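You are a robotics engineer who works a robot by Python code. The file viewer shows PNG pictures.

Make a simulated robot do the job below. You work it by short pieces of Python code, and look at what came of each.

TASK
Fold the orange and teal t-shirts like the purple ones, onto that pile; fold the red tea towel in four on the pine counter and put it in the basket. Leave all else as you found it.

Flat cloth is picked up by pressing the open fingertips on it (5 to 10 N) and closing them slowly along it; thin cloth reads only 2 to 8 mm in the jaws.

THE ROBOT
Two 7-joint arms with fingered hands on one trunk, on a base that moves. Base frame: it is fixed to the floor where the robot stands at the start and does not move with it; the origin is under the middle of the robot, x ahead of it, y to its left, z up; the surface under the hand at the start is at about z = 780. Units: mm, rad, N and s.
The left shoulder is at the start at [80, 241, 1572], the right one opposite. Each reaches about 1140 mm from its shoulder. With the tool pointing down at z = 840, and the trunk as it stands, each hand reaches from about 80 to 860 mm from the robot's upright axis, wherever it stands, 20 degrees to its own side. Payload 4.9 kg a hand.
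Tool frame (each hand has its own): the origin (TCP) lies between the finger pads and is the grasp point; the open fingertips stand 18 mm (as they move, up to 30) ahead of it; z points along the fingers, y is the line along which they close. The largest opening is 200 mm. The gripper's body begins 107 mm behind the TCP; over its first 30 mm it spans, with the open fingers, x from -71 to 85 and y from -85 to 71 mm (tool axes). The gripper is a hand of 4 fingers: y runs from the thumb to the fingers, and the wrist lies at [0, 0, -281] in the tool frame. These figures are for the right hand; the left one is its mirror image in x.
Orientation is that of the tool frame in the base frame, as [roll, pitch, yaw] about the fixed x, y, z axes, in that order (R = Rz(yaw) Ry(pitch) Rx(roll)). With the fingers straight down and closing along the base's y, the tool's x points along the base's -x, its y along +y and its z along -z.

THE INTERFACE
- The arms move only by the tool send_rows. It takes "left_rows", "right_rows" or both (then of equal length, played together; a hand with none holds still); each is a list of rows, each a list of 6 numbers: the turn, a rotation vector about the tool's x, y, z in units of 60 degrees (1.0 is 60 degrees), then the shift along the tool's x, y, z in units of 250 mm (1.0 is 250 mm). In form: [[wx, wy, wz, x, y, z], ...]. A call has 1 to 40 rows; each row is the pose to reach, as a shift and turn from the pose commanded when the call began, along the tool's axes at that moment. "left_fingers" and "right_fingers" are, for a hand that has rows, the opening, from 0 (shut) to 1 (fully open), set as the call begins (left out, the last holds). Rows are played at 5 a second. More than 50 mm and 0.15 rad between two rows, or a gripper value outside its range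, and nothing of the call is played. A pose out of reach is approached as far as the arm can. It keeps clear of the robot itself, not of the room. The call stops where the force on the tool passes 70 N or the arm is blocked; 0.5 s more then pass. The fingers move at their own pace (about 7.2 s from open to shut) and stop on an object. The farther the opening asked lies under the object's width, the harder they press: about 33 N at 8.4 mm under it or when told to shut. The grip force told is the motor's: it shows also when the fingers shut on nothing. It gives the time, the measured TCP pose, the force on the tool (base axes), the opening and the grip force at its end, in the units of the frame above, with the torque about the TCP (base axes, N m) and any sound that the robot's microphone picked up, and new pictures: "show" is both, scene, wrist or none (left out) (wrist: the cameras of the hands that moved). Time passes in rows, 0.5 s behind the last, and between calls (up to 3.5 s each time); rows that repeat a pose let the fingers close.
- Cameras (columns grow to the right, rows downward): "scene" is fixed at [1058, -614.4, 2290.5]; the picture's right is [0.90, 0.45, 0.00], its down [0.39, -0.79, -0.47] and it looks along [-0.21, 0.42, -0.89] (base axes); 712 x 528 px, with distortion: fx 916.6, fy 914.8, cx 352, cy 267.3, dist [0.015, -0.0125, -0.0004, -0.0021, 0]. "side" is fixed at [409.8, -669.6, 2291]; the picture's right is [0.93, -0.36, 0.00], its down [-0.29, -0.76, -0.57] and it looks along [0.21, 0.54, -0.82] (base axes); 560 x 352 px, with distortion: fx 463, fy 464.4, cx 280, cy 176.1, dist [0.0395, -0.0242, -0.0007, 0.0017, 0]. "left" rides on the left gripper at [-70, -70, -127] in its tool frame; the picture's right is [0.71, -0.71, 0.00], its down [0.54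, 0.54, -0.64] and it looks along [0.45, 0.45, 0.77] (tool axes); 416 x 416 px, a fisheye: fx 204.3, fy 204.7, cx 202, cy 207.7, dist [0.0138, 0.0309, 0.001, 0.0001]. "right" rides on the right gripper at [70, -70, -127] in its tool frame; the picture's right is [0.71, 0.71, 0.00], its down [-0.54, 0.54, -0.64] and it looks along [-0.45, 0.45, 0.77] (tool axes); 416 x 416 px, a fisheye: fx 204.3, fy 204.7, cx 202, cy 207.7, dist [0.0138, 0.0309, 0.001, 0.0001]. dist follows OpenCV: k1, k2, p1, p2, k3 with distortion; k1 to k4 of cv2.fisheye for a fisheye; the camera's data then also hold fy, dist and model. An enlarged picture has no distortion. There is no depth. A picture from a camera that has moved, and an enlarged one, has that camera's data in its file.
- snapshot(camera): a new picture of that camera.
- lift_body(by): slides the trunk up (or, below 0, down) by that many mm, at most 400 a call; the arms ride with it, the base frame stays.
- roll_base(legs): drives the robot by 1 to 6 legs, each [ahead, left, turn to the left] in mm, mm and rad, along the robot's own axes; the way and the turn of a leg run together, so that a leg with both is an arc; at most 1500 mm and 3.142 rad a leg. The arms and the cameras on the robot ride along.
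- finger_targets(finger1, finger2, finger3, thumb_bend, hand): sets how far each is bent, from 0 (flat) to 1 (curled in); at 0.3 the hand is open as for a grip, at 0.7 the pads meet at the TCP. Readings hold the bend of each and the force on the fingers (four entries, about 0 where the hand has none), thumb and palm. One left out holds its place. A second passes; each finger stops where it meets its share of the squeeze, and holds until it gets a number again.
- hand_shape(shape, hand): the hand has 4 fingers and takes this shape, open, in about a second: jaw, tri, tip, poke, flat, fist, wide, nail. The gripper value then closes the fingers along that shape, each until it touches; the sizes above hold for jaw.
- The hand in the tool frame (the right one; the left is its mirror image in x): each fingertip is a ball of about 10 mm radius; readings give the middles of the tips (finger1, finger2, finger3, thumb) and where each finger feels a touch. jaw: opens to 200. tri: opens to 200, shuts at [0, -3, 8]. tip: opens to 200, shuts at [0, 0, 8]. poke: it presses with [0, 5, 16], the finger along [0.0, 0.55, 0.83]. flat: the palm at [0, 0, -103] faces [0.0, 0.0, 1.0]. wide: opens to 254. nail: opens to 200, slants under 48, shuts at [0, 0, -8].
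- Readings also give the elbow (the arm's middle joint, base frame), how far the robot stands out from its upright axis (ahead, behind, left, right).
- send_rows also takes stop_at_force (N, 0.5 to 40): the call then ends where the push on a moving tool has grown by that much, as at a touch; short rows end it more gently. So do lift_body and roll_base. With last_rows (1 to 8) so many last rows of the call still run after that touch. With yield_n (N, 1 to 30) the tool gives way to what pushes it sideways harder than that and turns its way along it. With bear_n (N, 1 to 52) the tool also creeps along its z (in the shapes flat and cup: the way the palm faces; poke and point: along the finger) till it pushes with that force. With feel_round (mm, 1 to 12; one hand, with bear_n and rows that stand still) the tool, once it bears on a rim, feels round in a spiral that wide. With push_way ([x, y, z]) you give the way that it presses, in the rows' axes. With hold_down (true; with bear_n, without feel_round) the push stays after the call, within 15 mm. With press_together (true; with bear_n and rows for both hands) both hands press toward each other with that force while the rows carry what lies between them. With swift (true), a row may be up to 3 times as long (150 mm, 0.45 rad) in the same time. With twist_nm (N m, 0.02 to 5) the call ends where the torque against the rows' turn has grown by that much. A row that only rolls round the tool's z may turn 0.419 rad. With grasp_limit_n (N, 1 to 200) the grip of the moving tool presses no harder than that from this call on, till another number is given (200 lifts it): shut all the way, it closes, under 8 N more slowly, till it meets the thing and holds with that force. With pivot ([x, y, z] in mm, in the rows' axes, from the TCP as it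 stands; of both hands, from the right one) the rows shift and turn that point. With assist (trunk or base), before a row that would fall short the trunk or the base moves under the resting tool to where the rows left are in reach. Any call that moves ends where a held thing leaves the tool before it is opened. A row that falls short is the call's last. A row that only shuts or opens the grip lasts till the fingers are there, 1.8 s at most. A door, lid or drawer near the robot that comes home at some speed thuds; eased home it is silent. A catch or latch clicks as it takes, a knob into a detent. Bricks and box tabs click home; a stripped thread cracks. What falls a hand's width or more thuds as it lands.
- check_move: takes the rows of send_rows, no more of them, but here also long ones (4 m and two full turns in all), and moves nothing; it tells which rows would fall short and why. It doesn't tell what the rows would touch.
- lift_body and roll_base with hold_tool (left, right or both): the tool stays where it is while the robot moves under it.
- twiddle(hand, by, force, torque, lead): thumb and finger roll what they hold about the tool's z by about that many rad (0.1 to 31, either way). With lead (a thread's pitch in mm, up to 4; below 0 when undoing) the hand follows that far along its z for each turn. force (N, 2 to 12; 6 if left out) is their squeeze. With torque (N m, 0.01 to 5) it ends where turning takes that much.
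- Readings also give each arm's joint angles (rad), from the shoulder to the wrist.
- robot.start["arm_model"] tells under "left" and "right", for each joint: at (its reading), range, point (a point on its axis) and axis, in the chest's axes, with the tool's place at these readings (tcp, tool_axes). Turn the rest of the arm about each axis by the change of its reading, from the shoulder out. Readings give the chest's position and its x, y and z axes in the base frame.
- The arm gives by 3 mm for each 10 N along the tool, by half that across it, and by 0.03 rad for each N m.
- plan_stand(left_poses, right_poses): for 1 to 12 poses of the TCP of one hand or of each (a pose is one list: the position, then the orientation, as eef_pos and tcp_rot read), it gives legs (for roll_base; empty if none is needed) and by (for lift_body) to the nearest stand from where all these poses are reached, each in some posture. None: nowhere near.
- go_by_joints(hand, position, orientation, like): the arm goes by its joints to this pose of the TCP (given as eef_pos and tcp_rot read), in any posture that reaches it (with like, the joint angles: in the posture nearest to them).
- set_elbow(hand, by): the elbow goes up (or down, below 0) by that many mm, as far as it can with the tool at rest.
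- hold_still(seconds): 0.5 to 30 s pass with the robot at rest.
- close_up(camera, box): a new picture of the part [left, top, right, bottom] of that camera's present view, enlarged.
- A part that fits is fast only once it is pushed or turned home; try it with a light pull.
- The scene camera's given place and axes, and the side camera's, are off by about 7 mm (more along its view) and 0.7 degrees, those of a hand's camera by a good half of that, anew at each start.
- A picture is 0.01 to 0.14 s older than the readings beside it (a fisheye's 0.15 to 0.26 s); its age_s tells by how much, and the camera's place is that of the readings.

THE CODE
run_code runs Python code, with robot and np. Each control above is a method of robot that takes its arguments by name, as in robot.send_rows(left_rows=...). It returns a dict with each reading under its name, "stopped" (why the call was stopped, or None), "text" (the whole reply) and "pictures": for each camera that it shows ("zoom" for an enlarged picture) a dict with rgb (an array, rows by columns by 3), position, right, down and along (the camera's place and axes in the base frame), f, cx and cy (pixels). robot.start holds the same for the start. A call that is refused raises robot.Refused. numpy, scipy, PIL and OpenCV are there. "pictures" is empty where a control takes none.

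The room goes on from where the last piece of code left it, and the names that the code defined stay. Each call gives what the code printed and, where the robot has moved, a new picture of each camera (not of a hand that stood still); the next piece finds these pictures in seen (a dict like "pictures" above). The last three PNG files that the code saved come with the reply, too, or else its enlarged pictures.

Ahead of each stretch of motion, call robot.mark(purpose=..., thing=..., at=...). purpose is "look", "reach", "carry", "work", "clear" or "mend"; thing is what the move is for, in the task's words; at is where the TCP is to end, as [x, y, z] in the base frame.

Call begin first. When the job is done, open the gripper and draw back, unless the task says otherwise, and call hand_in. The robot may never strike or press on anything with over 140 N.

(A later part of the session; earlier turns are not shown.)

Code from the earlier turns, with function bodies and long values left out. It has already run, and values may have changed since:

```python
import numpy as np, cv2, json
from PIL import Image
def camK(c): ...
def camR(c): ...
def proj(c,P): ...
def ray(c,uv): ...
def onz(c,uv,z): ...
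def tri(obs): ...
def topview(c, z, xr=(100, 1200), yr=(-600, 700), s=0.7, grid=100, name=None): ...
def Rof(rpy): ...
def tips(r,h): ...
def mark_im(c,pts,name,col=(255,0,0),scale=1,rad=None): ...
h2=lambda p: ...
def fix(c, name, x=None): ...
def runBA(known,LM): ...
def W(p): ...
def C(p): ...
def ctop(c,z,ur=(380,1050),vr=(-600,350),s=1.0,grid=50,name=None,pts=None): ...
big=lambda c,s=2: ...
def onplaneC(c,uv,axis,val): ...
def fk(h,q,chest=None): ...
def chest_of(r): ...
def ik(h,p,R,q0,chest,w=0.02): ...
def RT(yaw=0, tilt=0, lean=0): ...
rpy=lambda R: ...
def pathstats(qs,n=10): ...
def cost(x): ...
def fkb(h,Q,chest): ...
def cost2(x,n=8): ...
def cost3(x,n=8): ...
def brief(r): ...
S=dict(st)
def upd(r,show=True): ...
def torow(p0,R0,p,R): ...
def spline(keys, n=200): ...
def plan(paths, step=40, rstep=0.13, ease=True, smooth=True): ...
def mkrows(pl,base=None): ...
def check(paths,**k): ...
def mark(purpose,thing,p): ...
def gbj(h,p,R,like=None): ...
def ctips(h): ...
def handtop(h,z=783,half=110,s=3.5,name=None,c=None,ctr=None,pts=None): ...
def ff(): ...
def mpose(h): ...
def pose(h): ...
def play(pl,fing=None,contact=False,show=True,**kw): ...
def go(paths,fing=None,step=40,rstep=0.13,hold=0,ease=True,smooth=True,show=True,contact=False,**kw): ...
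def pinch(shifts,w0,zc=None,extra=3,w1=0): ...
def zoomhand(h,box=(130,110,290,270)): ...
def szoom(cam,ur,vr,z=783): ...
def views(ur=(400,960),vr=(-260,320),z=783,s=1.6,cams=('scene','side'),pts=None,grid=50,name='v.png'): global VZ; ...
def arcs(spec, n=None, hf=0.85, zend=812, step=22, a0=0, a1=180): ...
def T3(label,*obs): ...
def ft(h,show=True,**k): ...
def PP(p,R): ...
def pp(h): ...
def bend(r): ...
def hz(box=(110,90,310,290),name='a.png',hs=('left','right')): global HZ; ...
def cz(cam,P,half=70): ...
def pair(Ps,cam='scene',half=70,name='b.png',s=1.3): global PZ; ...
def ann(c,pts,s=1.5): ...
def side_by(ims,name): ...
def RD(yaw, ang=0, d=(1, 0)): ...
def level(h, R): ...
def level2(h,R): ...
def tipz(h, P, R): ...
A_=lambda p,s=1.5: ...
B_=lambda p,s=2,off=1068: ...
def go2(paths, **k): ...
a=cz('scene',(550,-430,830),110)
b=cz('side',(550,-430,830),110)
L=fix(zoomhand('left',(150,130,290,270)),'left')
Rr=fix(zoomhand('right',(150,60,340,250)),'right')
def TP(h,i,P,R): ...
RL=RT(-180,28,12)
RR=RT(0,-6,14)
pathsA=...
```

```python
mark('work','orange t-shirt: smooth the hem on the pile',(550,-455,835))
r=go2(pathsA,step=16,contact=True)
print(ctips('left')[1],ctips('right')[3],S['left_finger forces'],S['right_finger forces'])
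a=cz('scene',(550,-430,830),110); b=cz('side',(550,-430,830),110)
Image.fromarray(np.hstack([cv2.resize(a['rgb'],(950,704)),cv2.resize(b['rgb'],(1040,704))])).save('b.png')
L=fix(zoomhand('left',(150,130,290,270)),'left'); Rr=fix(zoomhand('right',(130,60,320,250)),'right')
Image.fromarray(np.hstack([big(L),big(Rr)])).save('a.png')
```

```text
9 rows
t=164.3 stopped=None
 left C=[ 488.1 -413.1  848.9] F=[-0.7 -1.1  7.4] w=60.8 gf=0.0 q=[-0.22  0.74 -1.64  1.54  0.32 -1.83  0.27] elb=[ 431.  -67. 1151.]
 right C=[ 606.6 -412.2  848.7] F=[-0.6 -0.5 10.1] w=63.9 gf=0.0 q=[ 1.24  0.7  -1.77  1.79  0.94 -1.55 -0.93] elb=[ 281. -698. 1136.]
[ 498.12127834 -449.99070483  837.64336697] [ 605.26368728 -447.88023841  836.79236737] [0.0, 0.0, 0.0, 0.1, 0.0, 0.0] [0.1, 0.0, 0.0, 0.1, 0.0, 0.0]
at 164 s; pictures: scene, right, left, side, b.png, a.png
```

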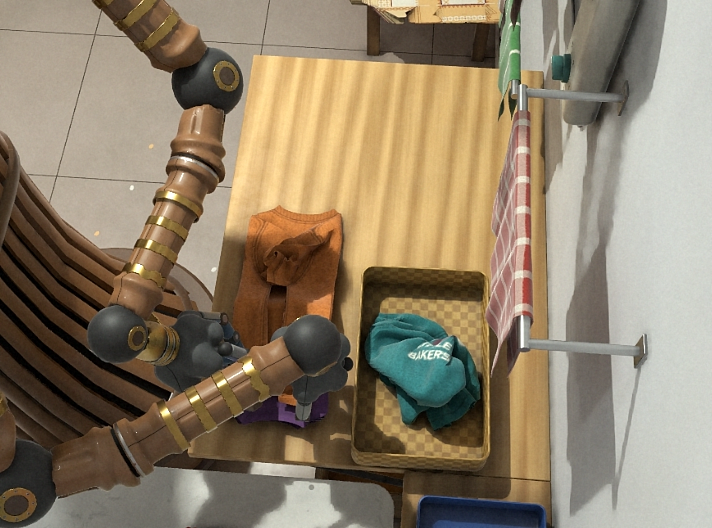

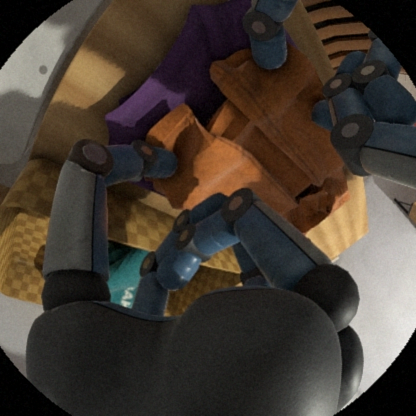

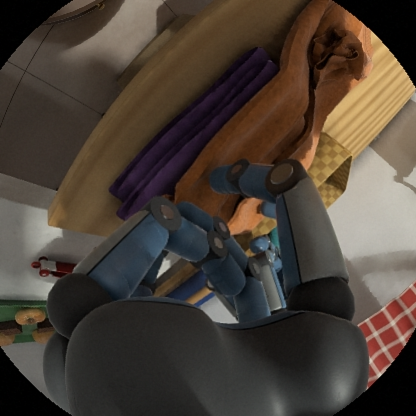

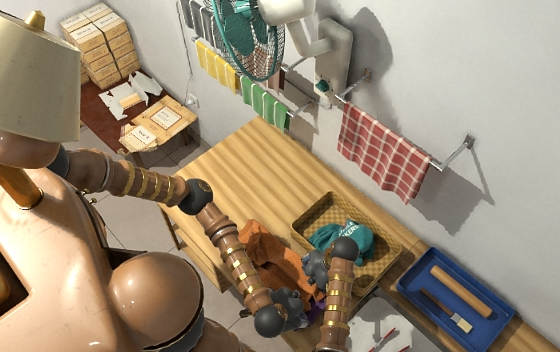

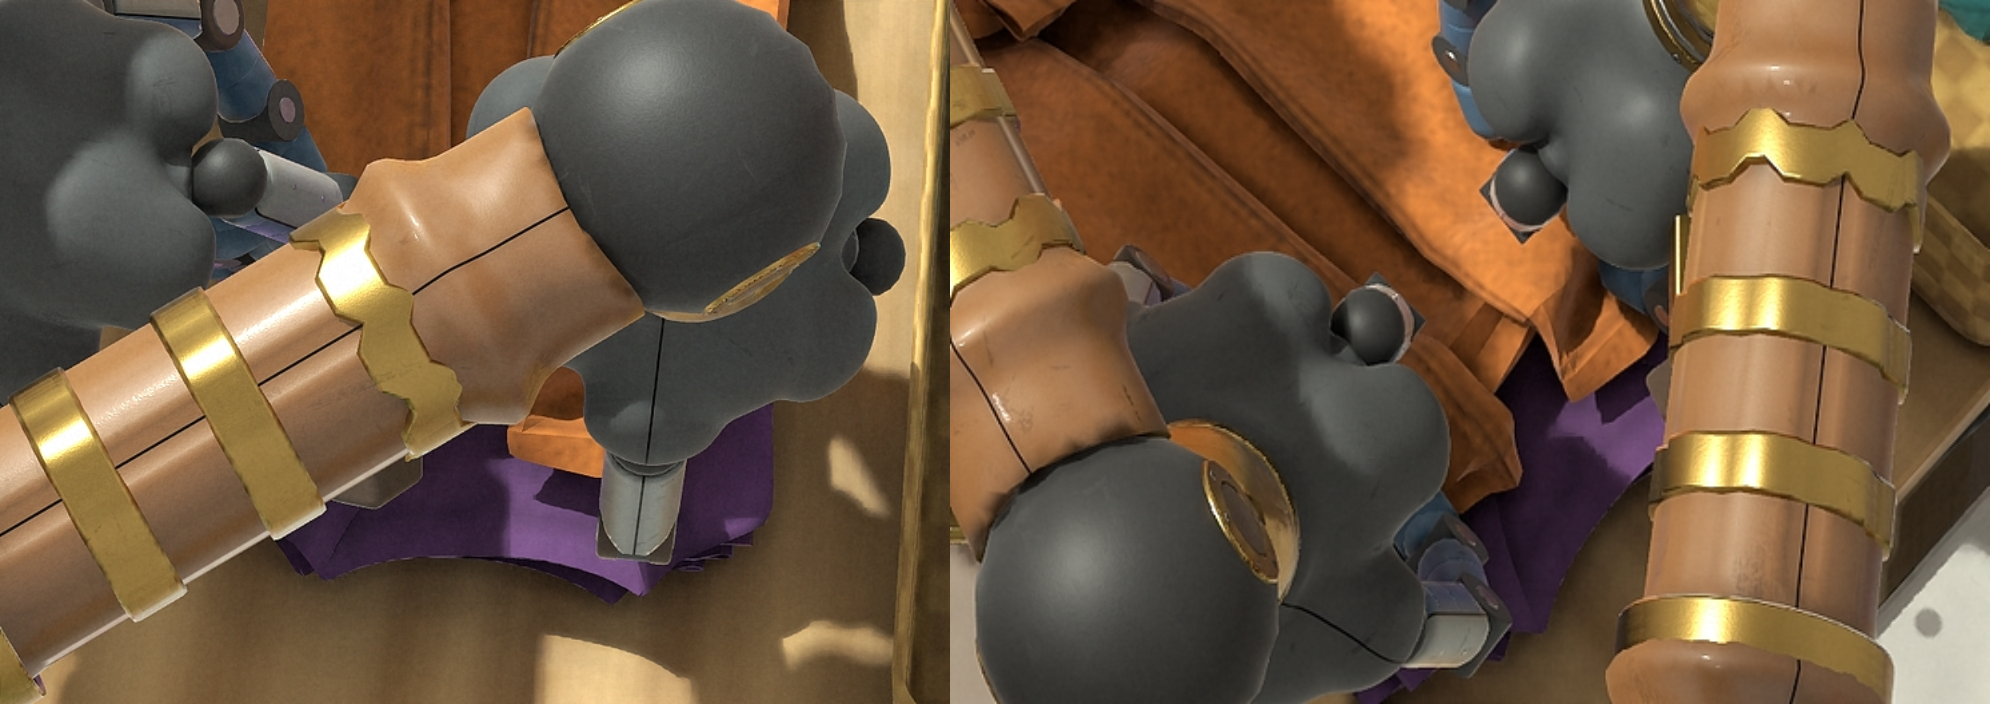

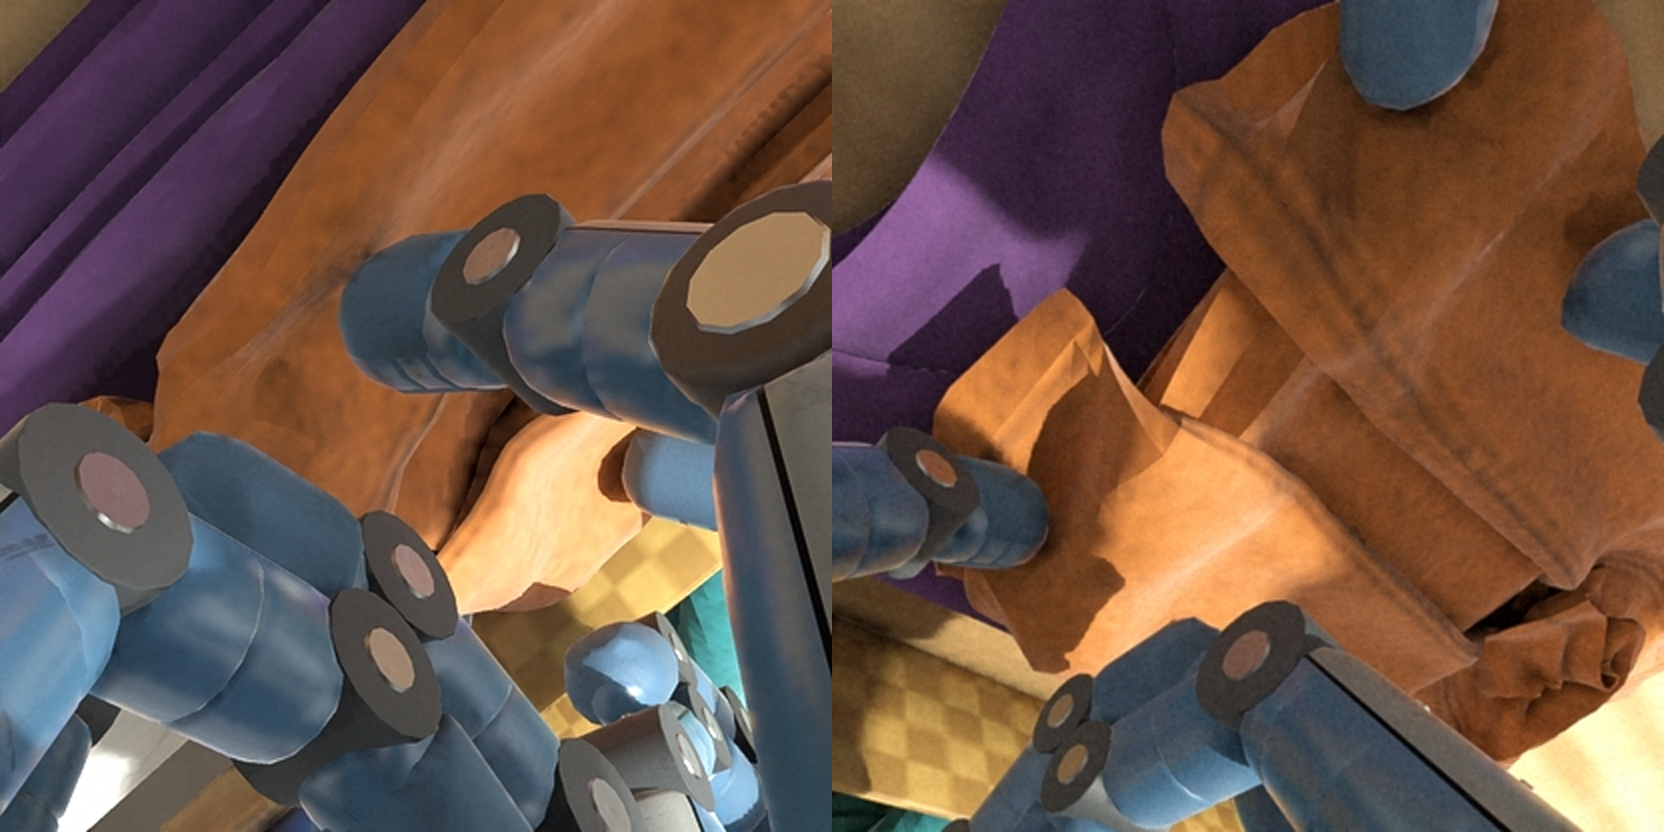

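```python
RL=RT(-180,28,12); RR=RT(0,-6,14)
pB={'left':[TP('left',1,(497,-464,833),RL),TP('left',1,(497,-480,832),RL)],
 'right':[TP('right',3,(606,-462,833),RR),TP('right',3,(606,-478,832),RR)]}
r=go2(pB,step=7,contact=True)
print(ctips('left')[1],ctips('right')[3],S['left_finger forces'],S['right_finger forces'])
a=cz('scene',(550,-430,830),110); b=cz('side',(550,-430,830),110)
Image.fromarray(np.hstack([cv2.resize(a['rgb'],(950,704)),cv2.resize(b['rgb'],(1040,704))])).save('b.png')
L=fix(zoomhand('left',(80,50,320,290)),'left'); Rr=fix(zoomhand('right',(90,20,330,260)),'right')
Image.fromarray(np.hstack([big(L),big(Rr)])).save('a.png')
```

```text
5 rows
t=165.8 stopped=None
 left C=[ 488.5 -442.9  845.6] F=[0.9 0.8 7.6] w=60.8 gf=3.7 q=[-0.32  0.76 -1.58  1.45  0.34 -1.81  0.27] elb=[ 426.  -97. 1156.]
 right C=[ 607.  -442.   844.7] F=[-0.4  0.3  6.7] w=64.2 gf=0.0 q=[ 1.29  0.72 -1.77  1.78  0.96 -1.54 -0.99] elb=[ 270. -710. 1141.]
[ 495.0461071  -488.00778184  828.38150228] [ 605.78412502 -477.71230435  832.79236737] [0.0, 7.7, 0.1, 0.0, 0.0, 0.1] [0.0, 0.0, 0.0, 0.1, 0.0, 0.0]
at 166 s; pictures: scene, right, left, side, b.png, a.png
```

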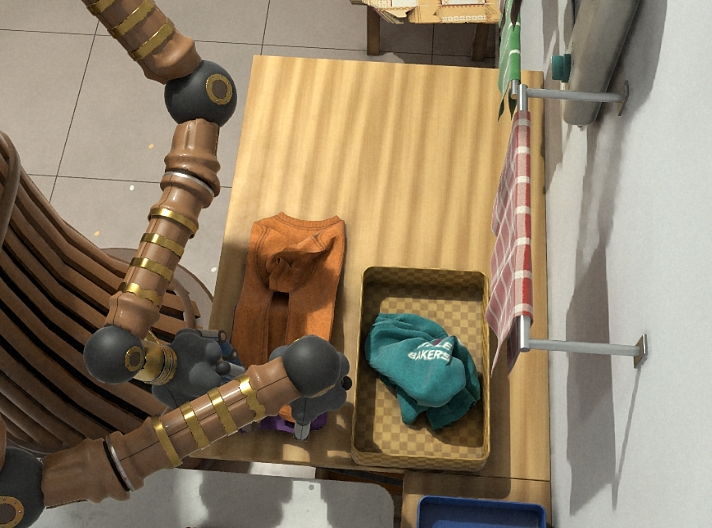

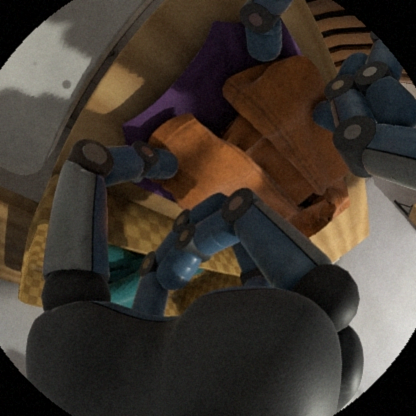

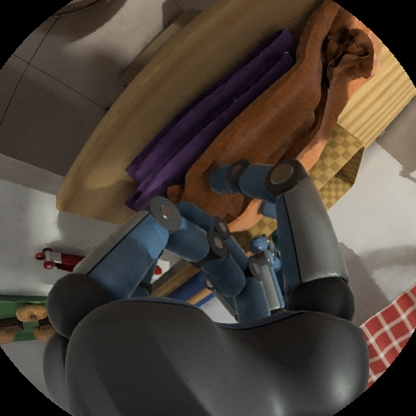

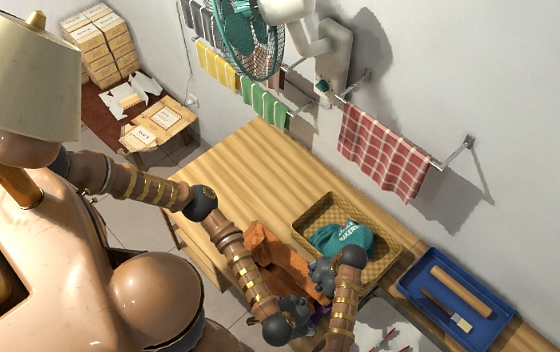

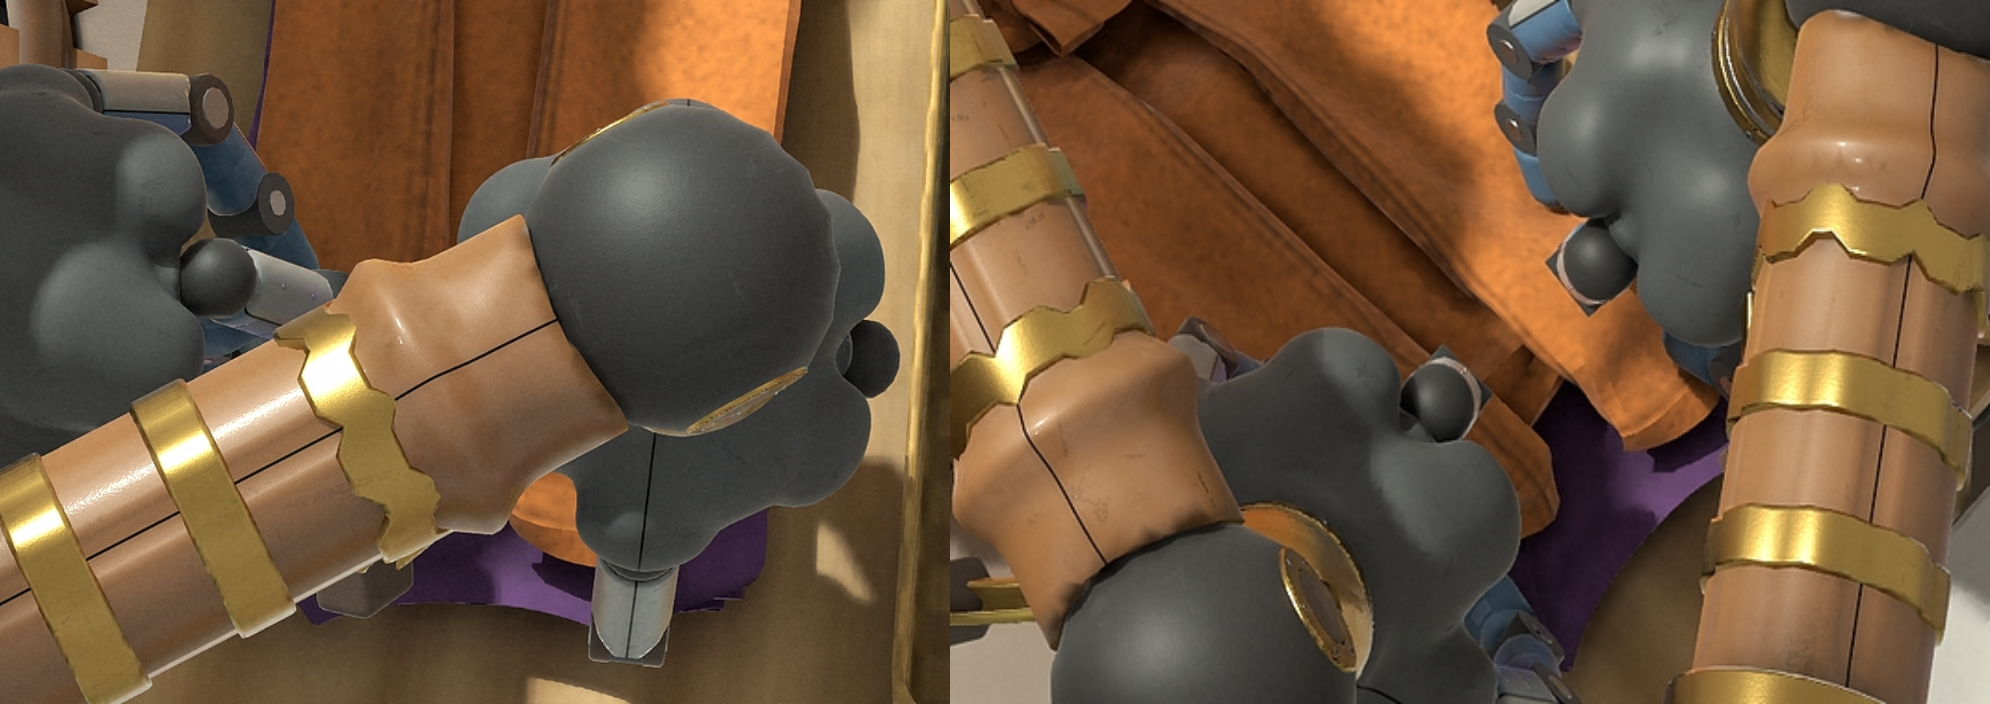

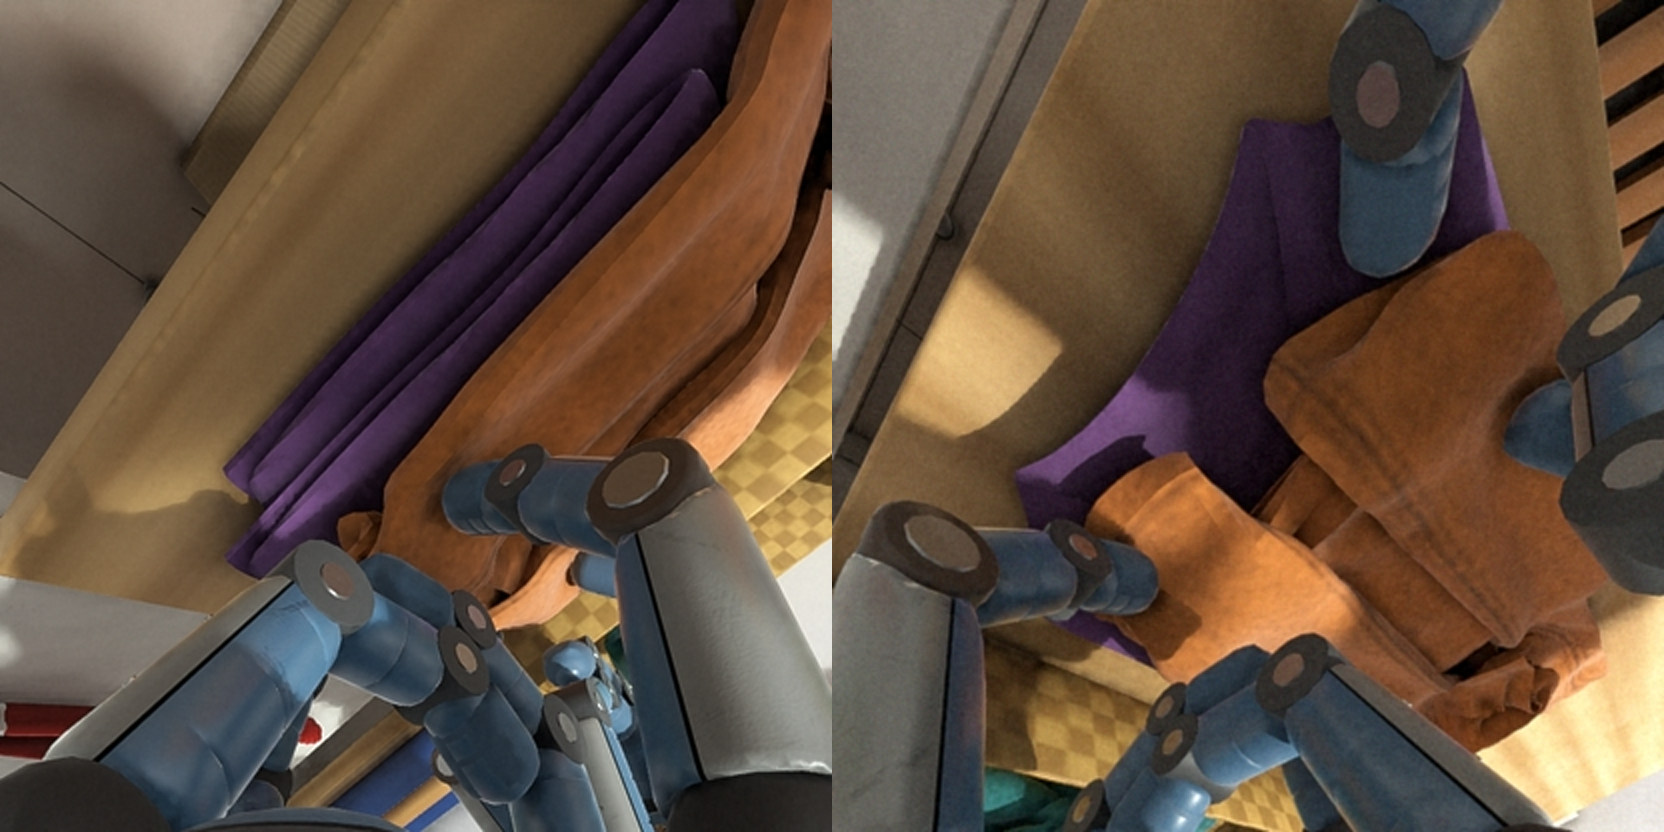

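```python
T3('near neck pt',(Rr,(206.5,61)),(a,(315/1.334,625/1.334)))
T3('far neck pt',(Rr,((1017-832)/2,470/2)),(a,(633/1.334,640/1.334)))
for z in (816,): print(C(onz(Rr,((1017-832)/2,470/2),z)),C(onz(Rr,(206.5,61),z)))
print('lower near corner',C(onz(L,(224/2,468/2),783)),'upper near corner',C(onz(L,(226/2,556/2),800)))
print('upper crease near', C(onz(L,(700/2,72/2),800)))
L2=fix(zoomhand('left',(170,0,340,170)),'left'); 
a2=cz('scene',(600,-490,800),60)
Image.fromarray(np.hstack([big(L2),cv2.resize(a2['rgb'],(1122,832))])).save('a.png')
```

```text
near neck pt [ 509.6 -518.5  818.6] [1. 1.]
far neck pt [ 605.1 -514.6  807. ] [2.9 2.9]
[ 600.64146981 -518.7287955   816.        ] [ 509.68642297 -518.68859502  816.        ]
lower near corner [ 454.59902584 -479.44726813  783.        ] upper near corner [ 466.71336152 -503.67928596  800.        ]
upper crease near [ 479.60601822 -299.24058014  800.        ]
at 166 s; pictures: a.png
```

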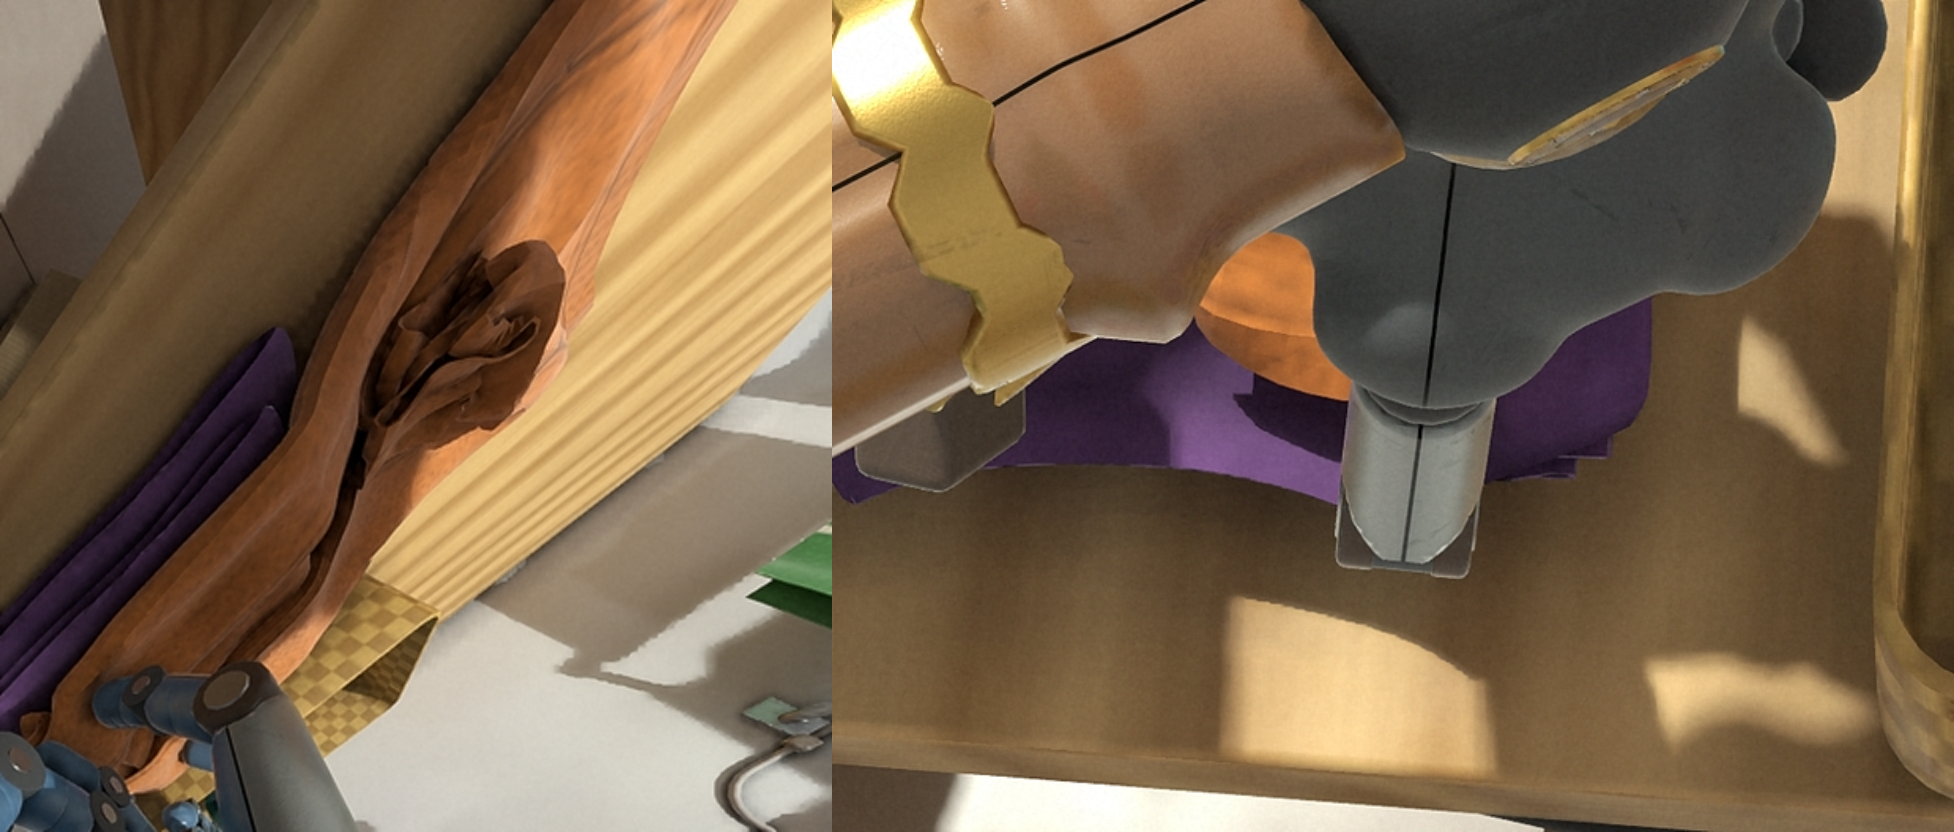

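```python
mark('mend','purple t-shirt: slide the top one back in line',(550,-425,845))
pc={h:[(pose(h)[0]+np.array([0,17,0]),pose(h)[1])] for h in('left','right')}
r=go2(pc,step=6,contact=True)
print(ctips('left')[1],ctips('right')[3],S['left_finger forces'],S['right_finger forces'])
a=cz('scene',(550,-430,830),110); b=cz('side',(550,-430,830),110)
Image.fromarray(np.hstack([cv2.resize(a['rgb'],(950,704)),cv2.resize(b['rgb'],(1040,704))])).save('b.png')
L=fix(zoomhand('left',(80,50,320,290)),'left'); Rr=fix(zoomhand('right',(90,20,330,260)),'right')
Image.fromarray(np.hstack([big(L),big(Rr)])).save('a.png')
```

```text
3 rows
t=166.9 stopped=None
 left C=[ 487.5 -426.1  843.6] F=[0.1 0.5 3.1] w=60.8 gf=1.3 q=[-0.26  0.74 -1.61  1.5   0.32 -1.82  0.26] elb=[ 427.  -79. 1150.]
 right C=[ 608.1 -428.8  846.7] F=[ 0.9 -4.2 11.3] w=66.7 gf=0.2 q=[ 1.26  0.72 -1.77  1.78  0.94 -1.55 -0.95] elb=[ 277. -704. 1139.]
[ 493.509127   -465.63490154  831.41436709] [ 606.42001451 -468.04926716  833.13518298] [0.1, 2.9, 0.1, 0.0, 0.0, 0.0] [0.0, 0.0, 0.0, 0.1, 0.0, 0.1]
at 167 s; pictures: scene, right, left, side, b.png, a.png
```

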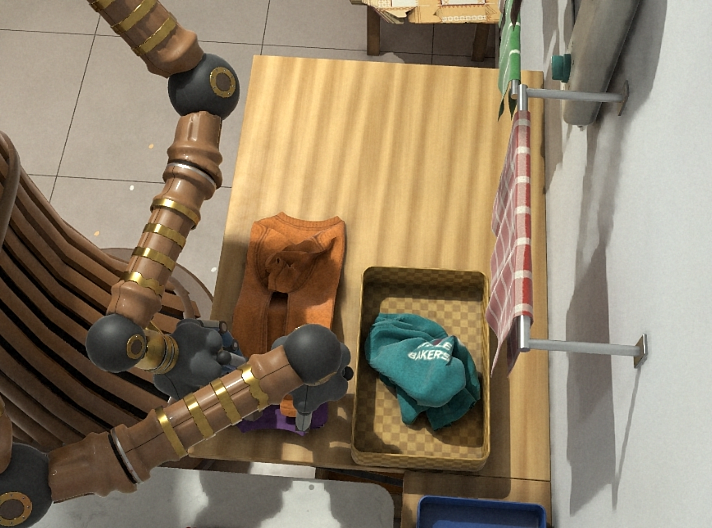

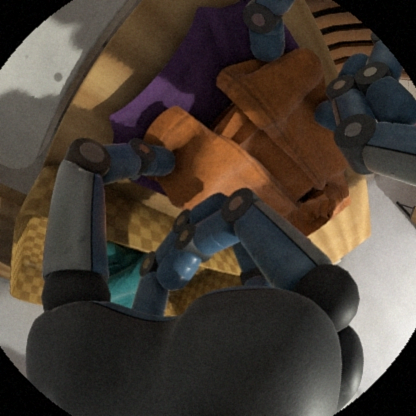

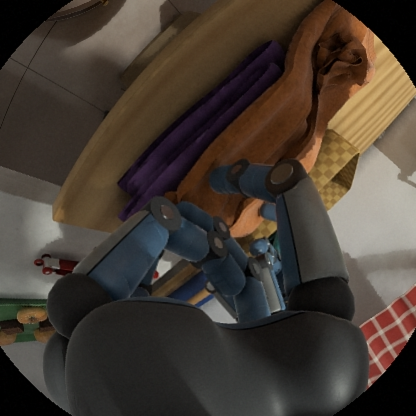

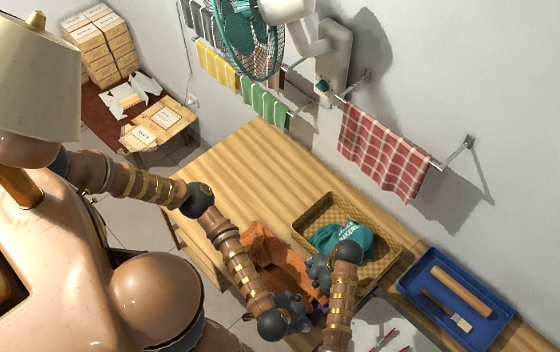

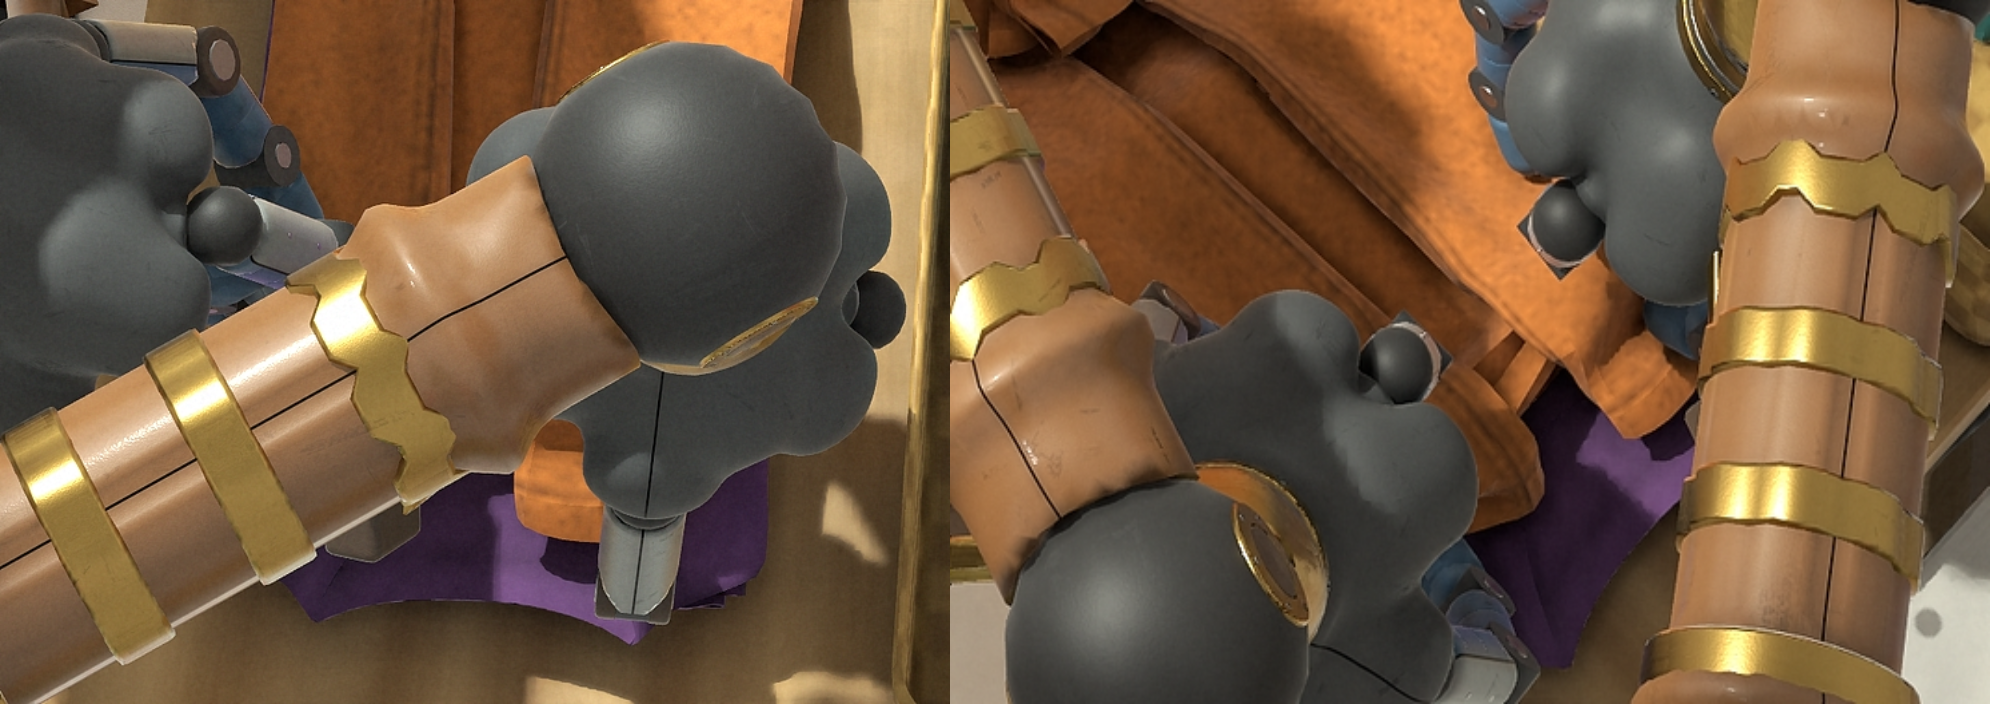

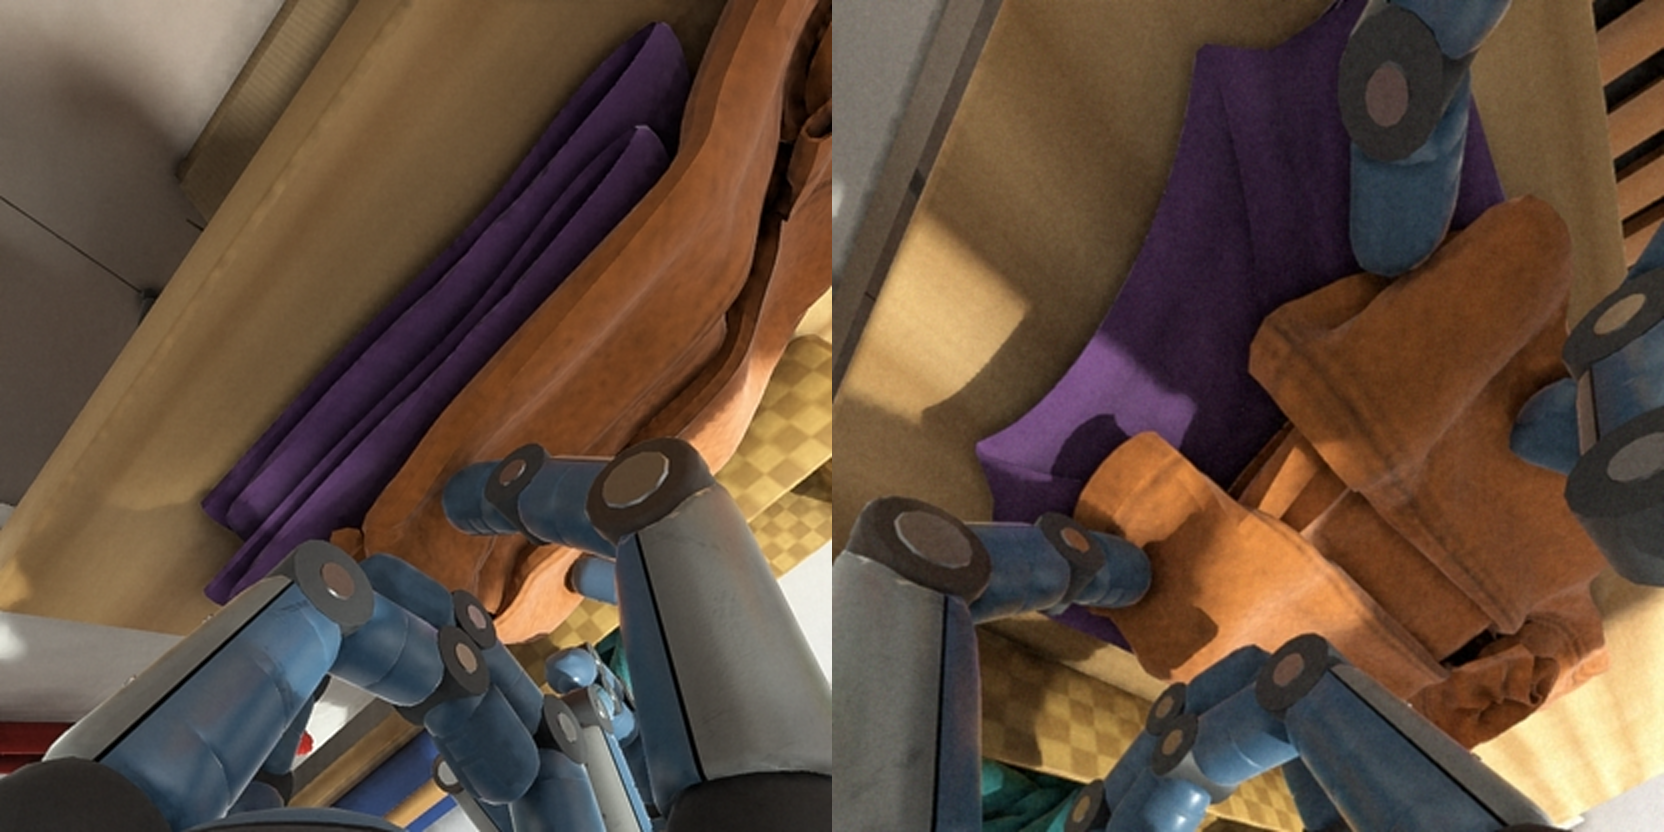

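```python
views(ur=(420,690),vr=(-330,0),z=786,s=2.9,grid=25)
```

```text
at 167 s; pictures: v.png
```

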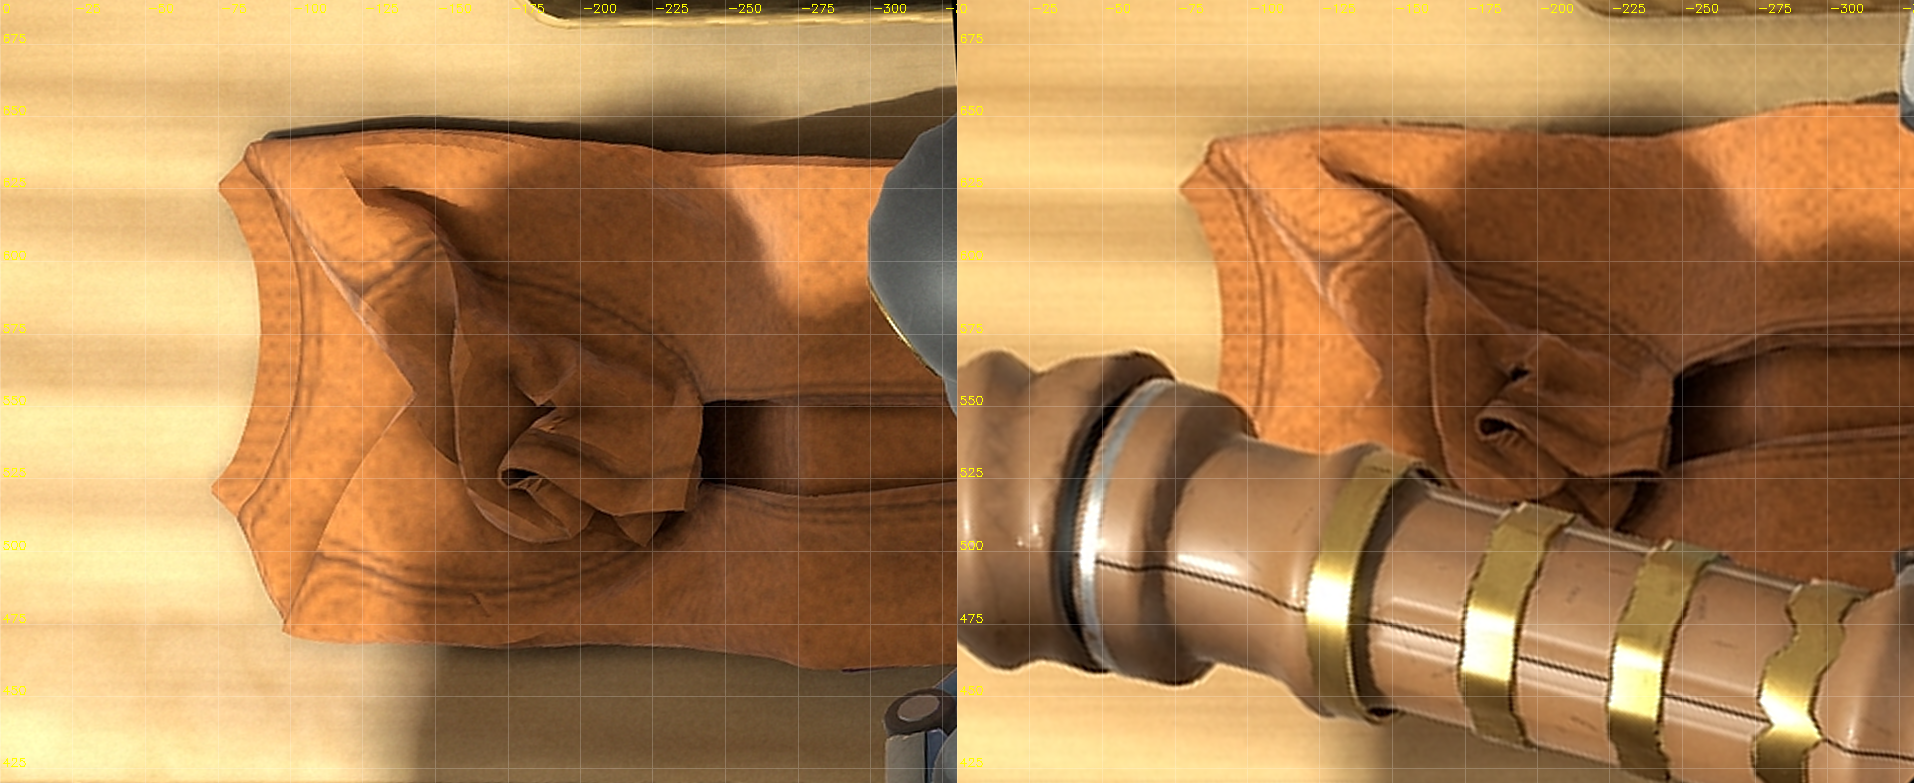

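```python
RL=RT(-180,28,0); RR=RT(0,-6,0)
pl,Rl=mpose('left'); pr,Rr_=mpose('right')
paths={'left':[(pl+[0,0,45],Rl),PP((500,-330,905),RT(-180,28,6)),PP((510,-150,880),RL),PP((511,-125,835),RL)],
       'right':[(pr+[0,0,45],Rr_),PP((614,-330,905),RT(0,-6,7)),PP((624,-150,880),RR),PP((625,-120,835),RR)]}
check(paths)
mark('reach','orange t-shirt: shoulders',(568,-122,835))
r=go2(paths)
ft('left',thumb_bend=bend(48),finger2=bend(23))
ft('right',finger2=bend(44),thumb_bend=bend(27))
views(ur=(420,690),vr=(-560,-230),z=825,s=2.9,grid=25)
hz(box=(90,70,310,290))
```

```text
12 rows: every row is in reach
left fingertips at the last pose, as now bent (base frame): [[512.0, 76.0, 910.0], [539.0, 37.0, 837.0], [492.0, 68.0, 865.0], [511.0, 101.0, 839.0]]
right fingertips at the last pose, as now bent (base frame): [[653.0, 140.0, 902.0], [612.0, 152.0, 836.0], [612.0, 123.0, 876.0], [639.0, 90.0, 840.0]]
12 rows
t=168.3 stopped=stopped in row 3 (right hand): the held thing left the tool; the commanded pose is now the measured one
 left C=[ 489.  -419.   893.6] F=[-0.8 -3.   2.9] w=60.8 gf=0.1 q=[-0.21  0.78 -1.61  1.64  0.35 -1.9   0.25] elb=[ 444.  -67. 1161.]
 right C=[ 608.7 -422.2  895.3] F=[-1.1 -0.5  1.5] w=67.9 gf=0.1 q=[ 1.24  0.76 -1.73  1.88  0.98 -1.63 -0.87] elb=[ 289. -714. 1151.]
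10 rows
t=171.6 stopped=None
 left C=[ 507.6 -125.6  842. ] F=[ 1.8 -2.6  2.3] w=60.8 gf=0.0 q=[ 0.76  0.99 -2.4   2.16  0.13 -1.47  0.27] elb=[ 423.  268. 1211.]
 right C=[ 626.2 -121.2  843.2] F=[0.9 0.3 1.4] w=68.2 gf=0.0 q=[ 0.28  0.75 -1.47  1.47  0.84 -1.61 -0.42] elb=[ 458. -488. 1158.]
t 172.5 left [[26.3, 0.1, -61.4], [-0.1, 26.1, 8.1], [-14.0, -0.3, -32.3], [0.1, -45.5, 6.3]] [1.0, 0.64, 0.88, 0.55] [0.0, 0.0, 0.0, 0.0, 0.1, 0.0] gf 0.1 w 70.4 F [ 1.9 -2.5  2.2] z 842.0
t 173.6 right [[-25.5, 0.4, -61.4], [-0.8, 44.8, 7.8], [16.2, 0.3, -31.2], [-0.3, -23.3, 4.6]] [1.0, 0.56, 0.88, 0.64] [0.0, 0.1, 0.0, 0.1, 0.0, 0.0] gf 0.1 w 60.5 F [1.1 0.2 1.2] z 843.1
at 174 s; pictures: scene, right, left, side, v.png, a.png
```

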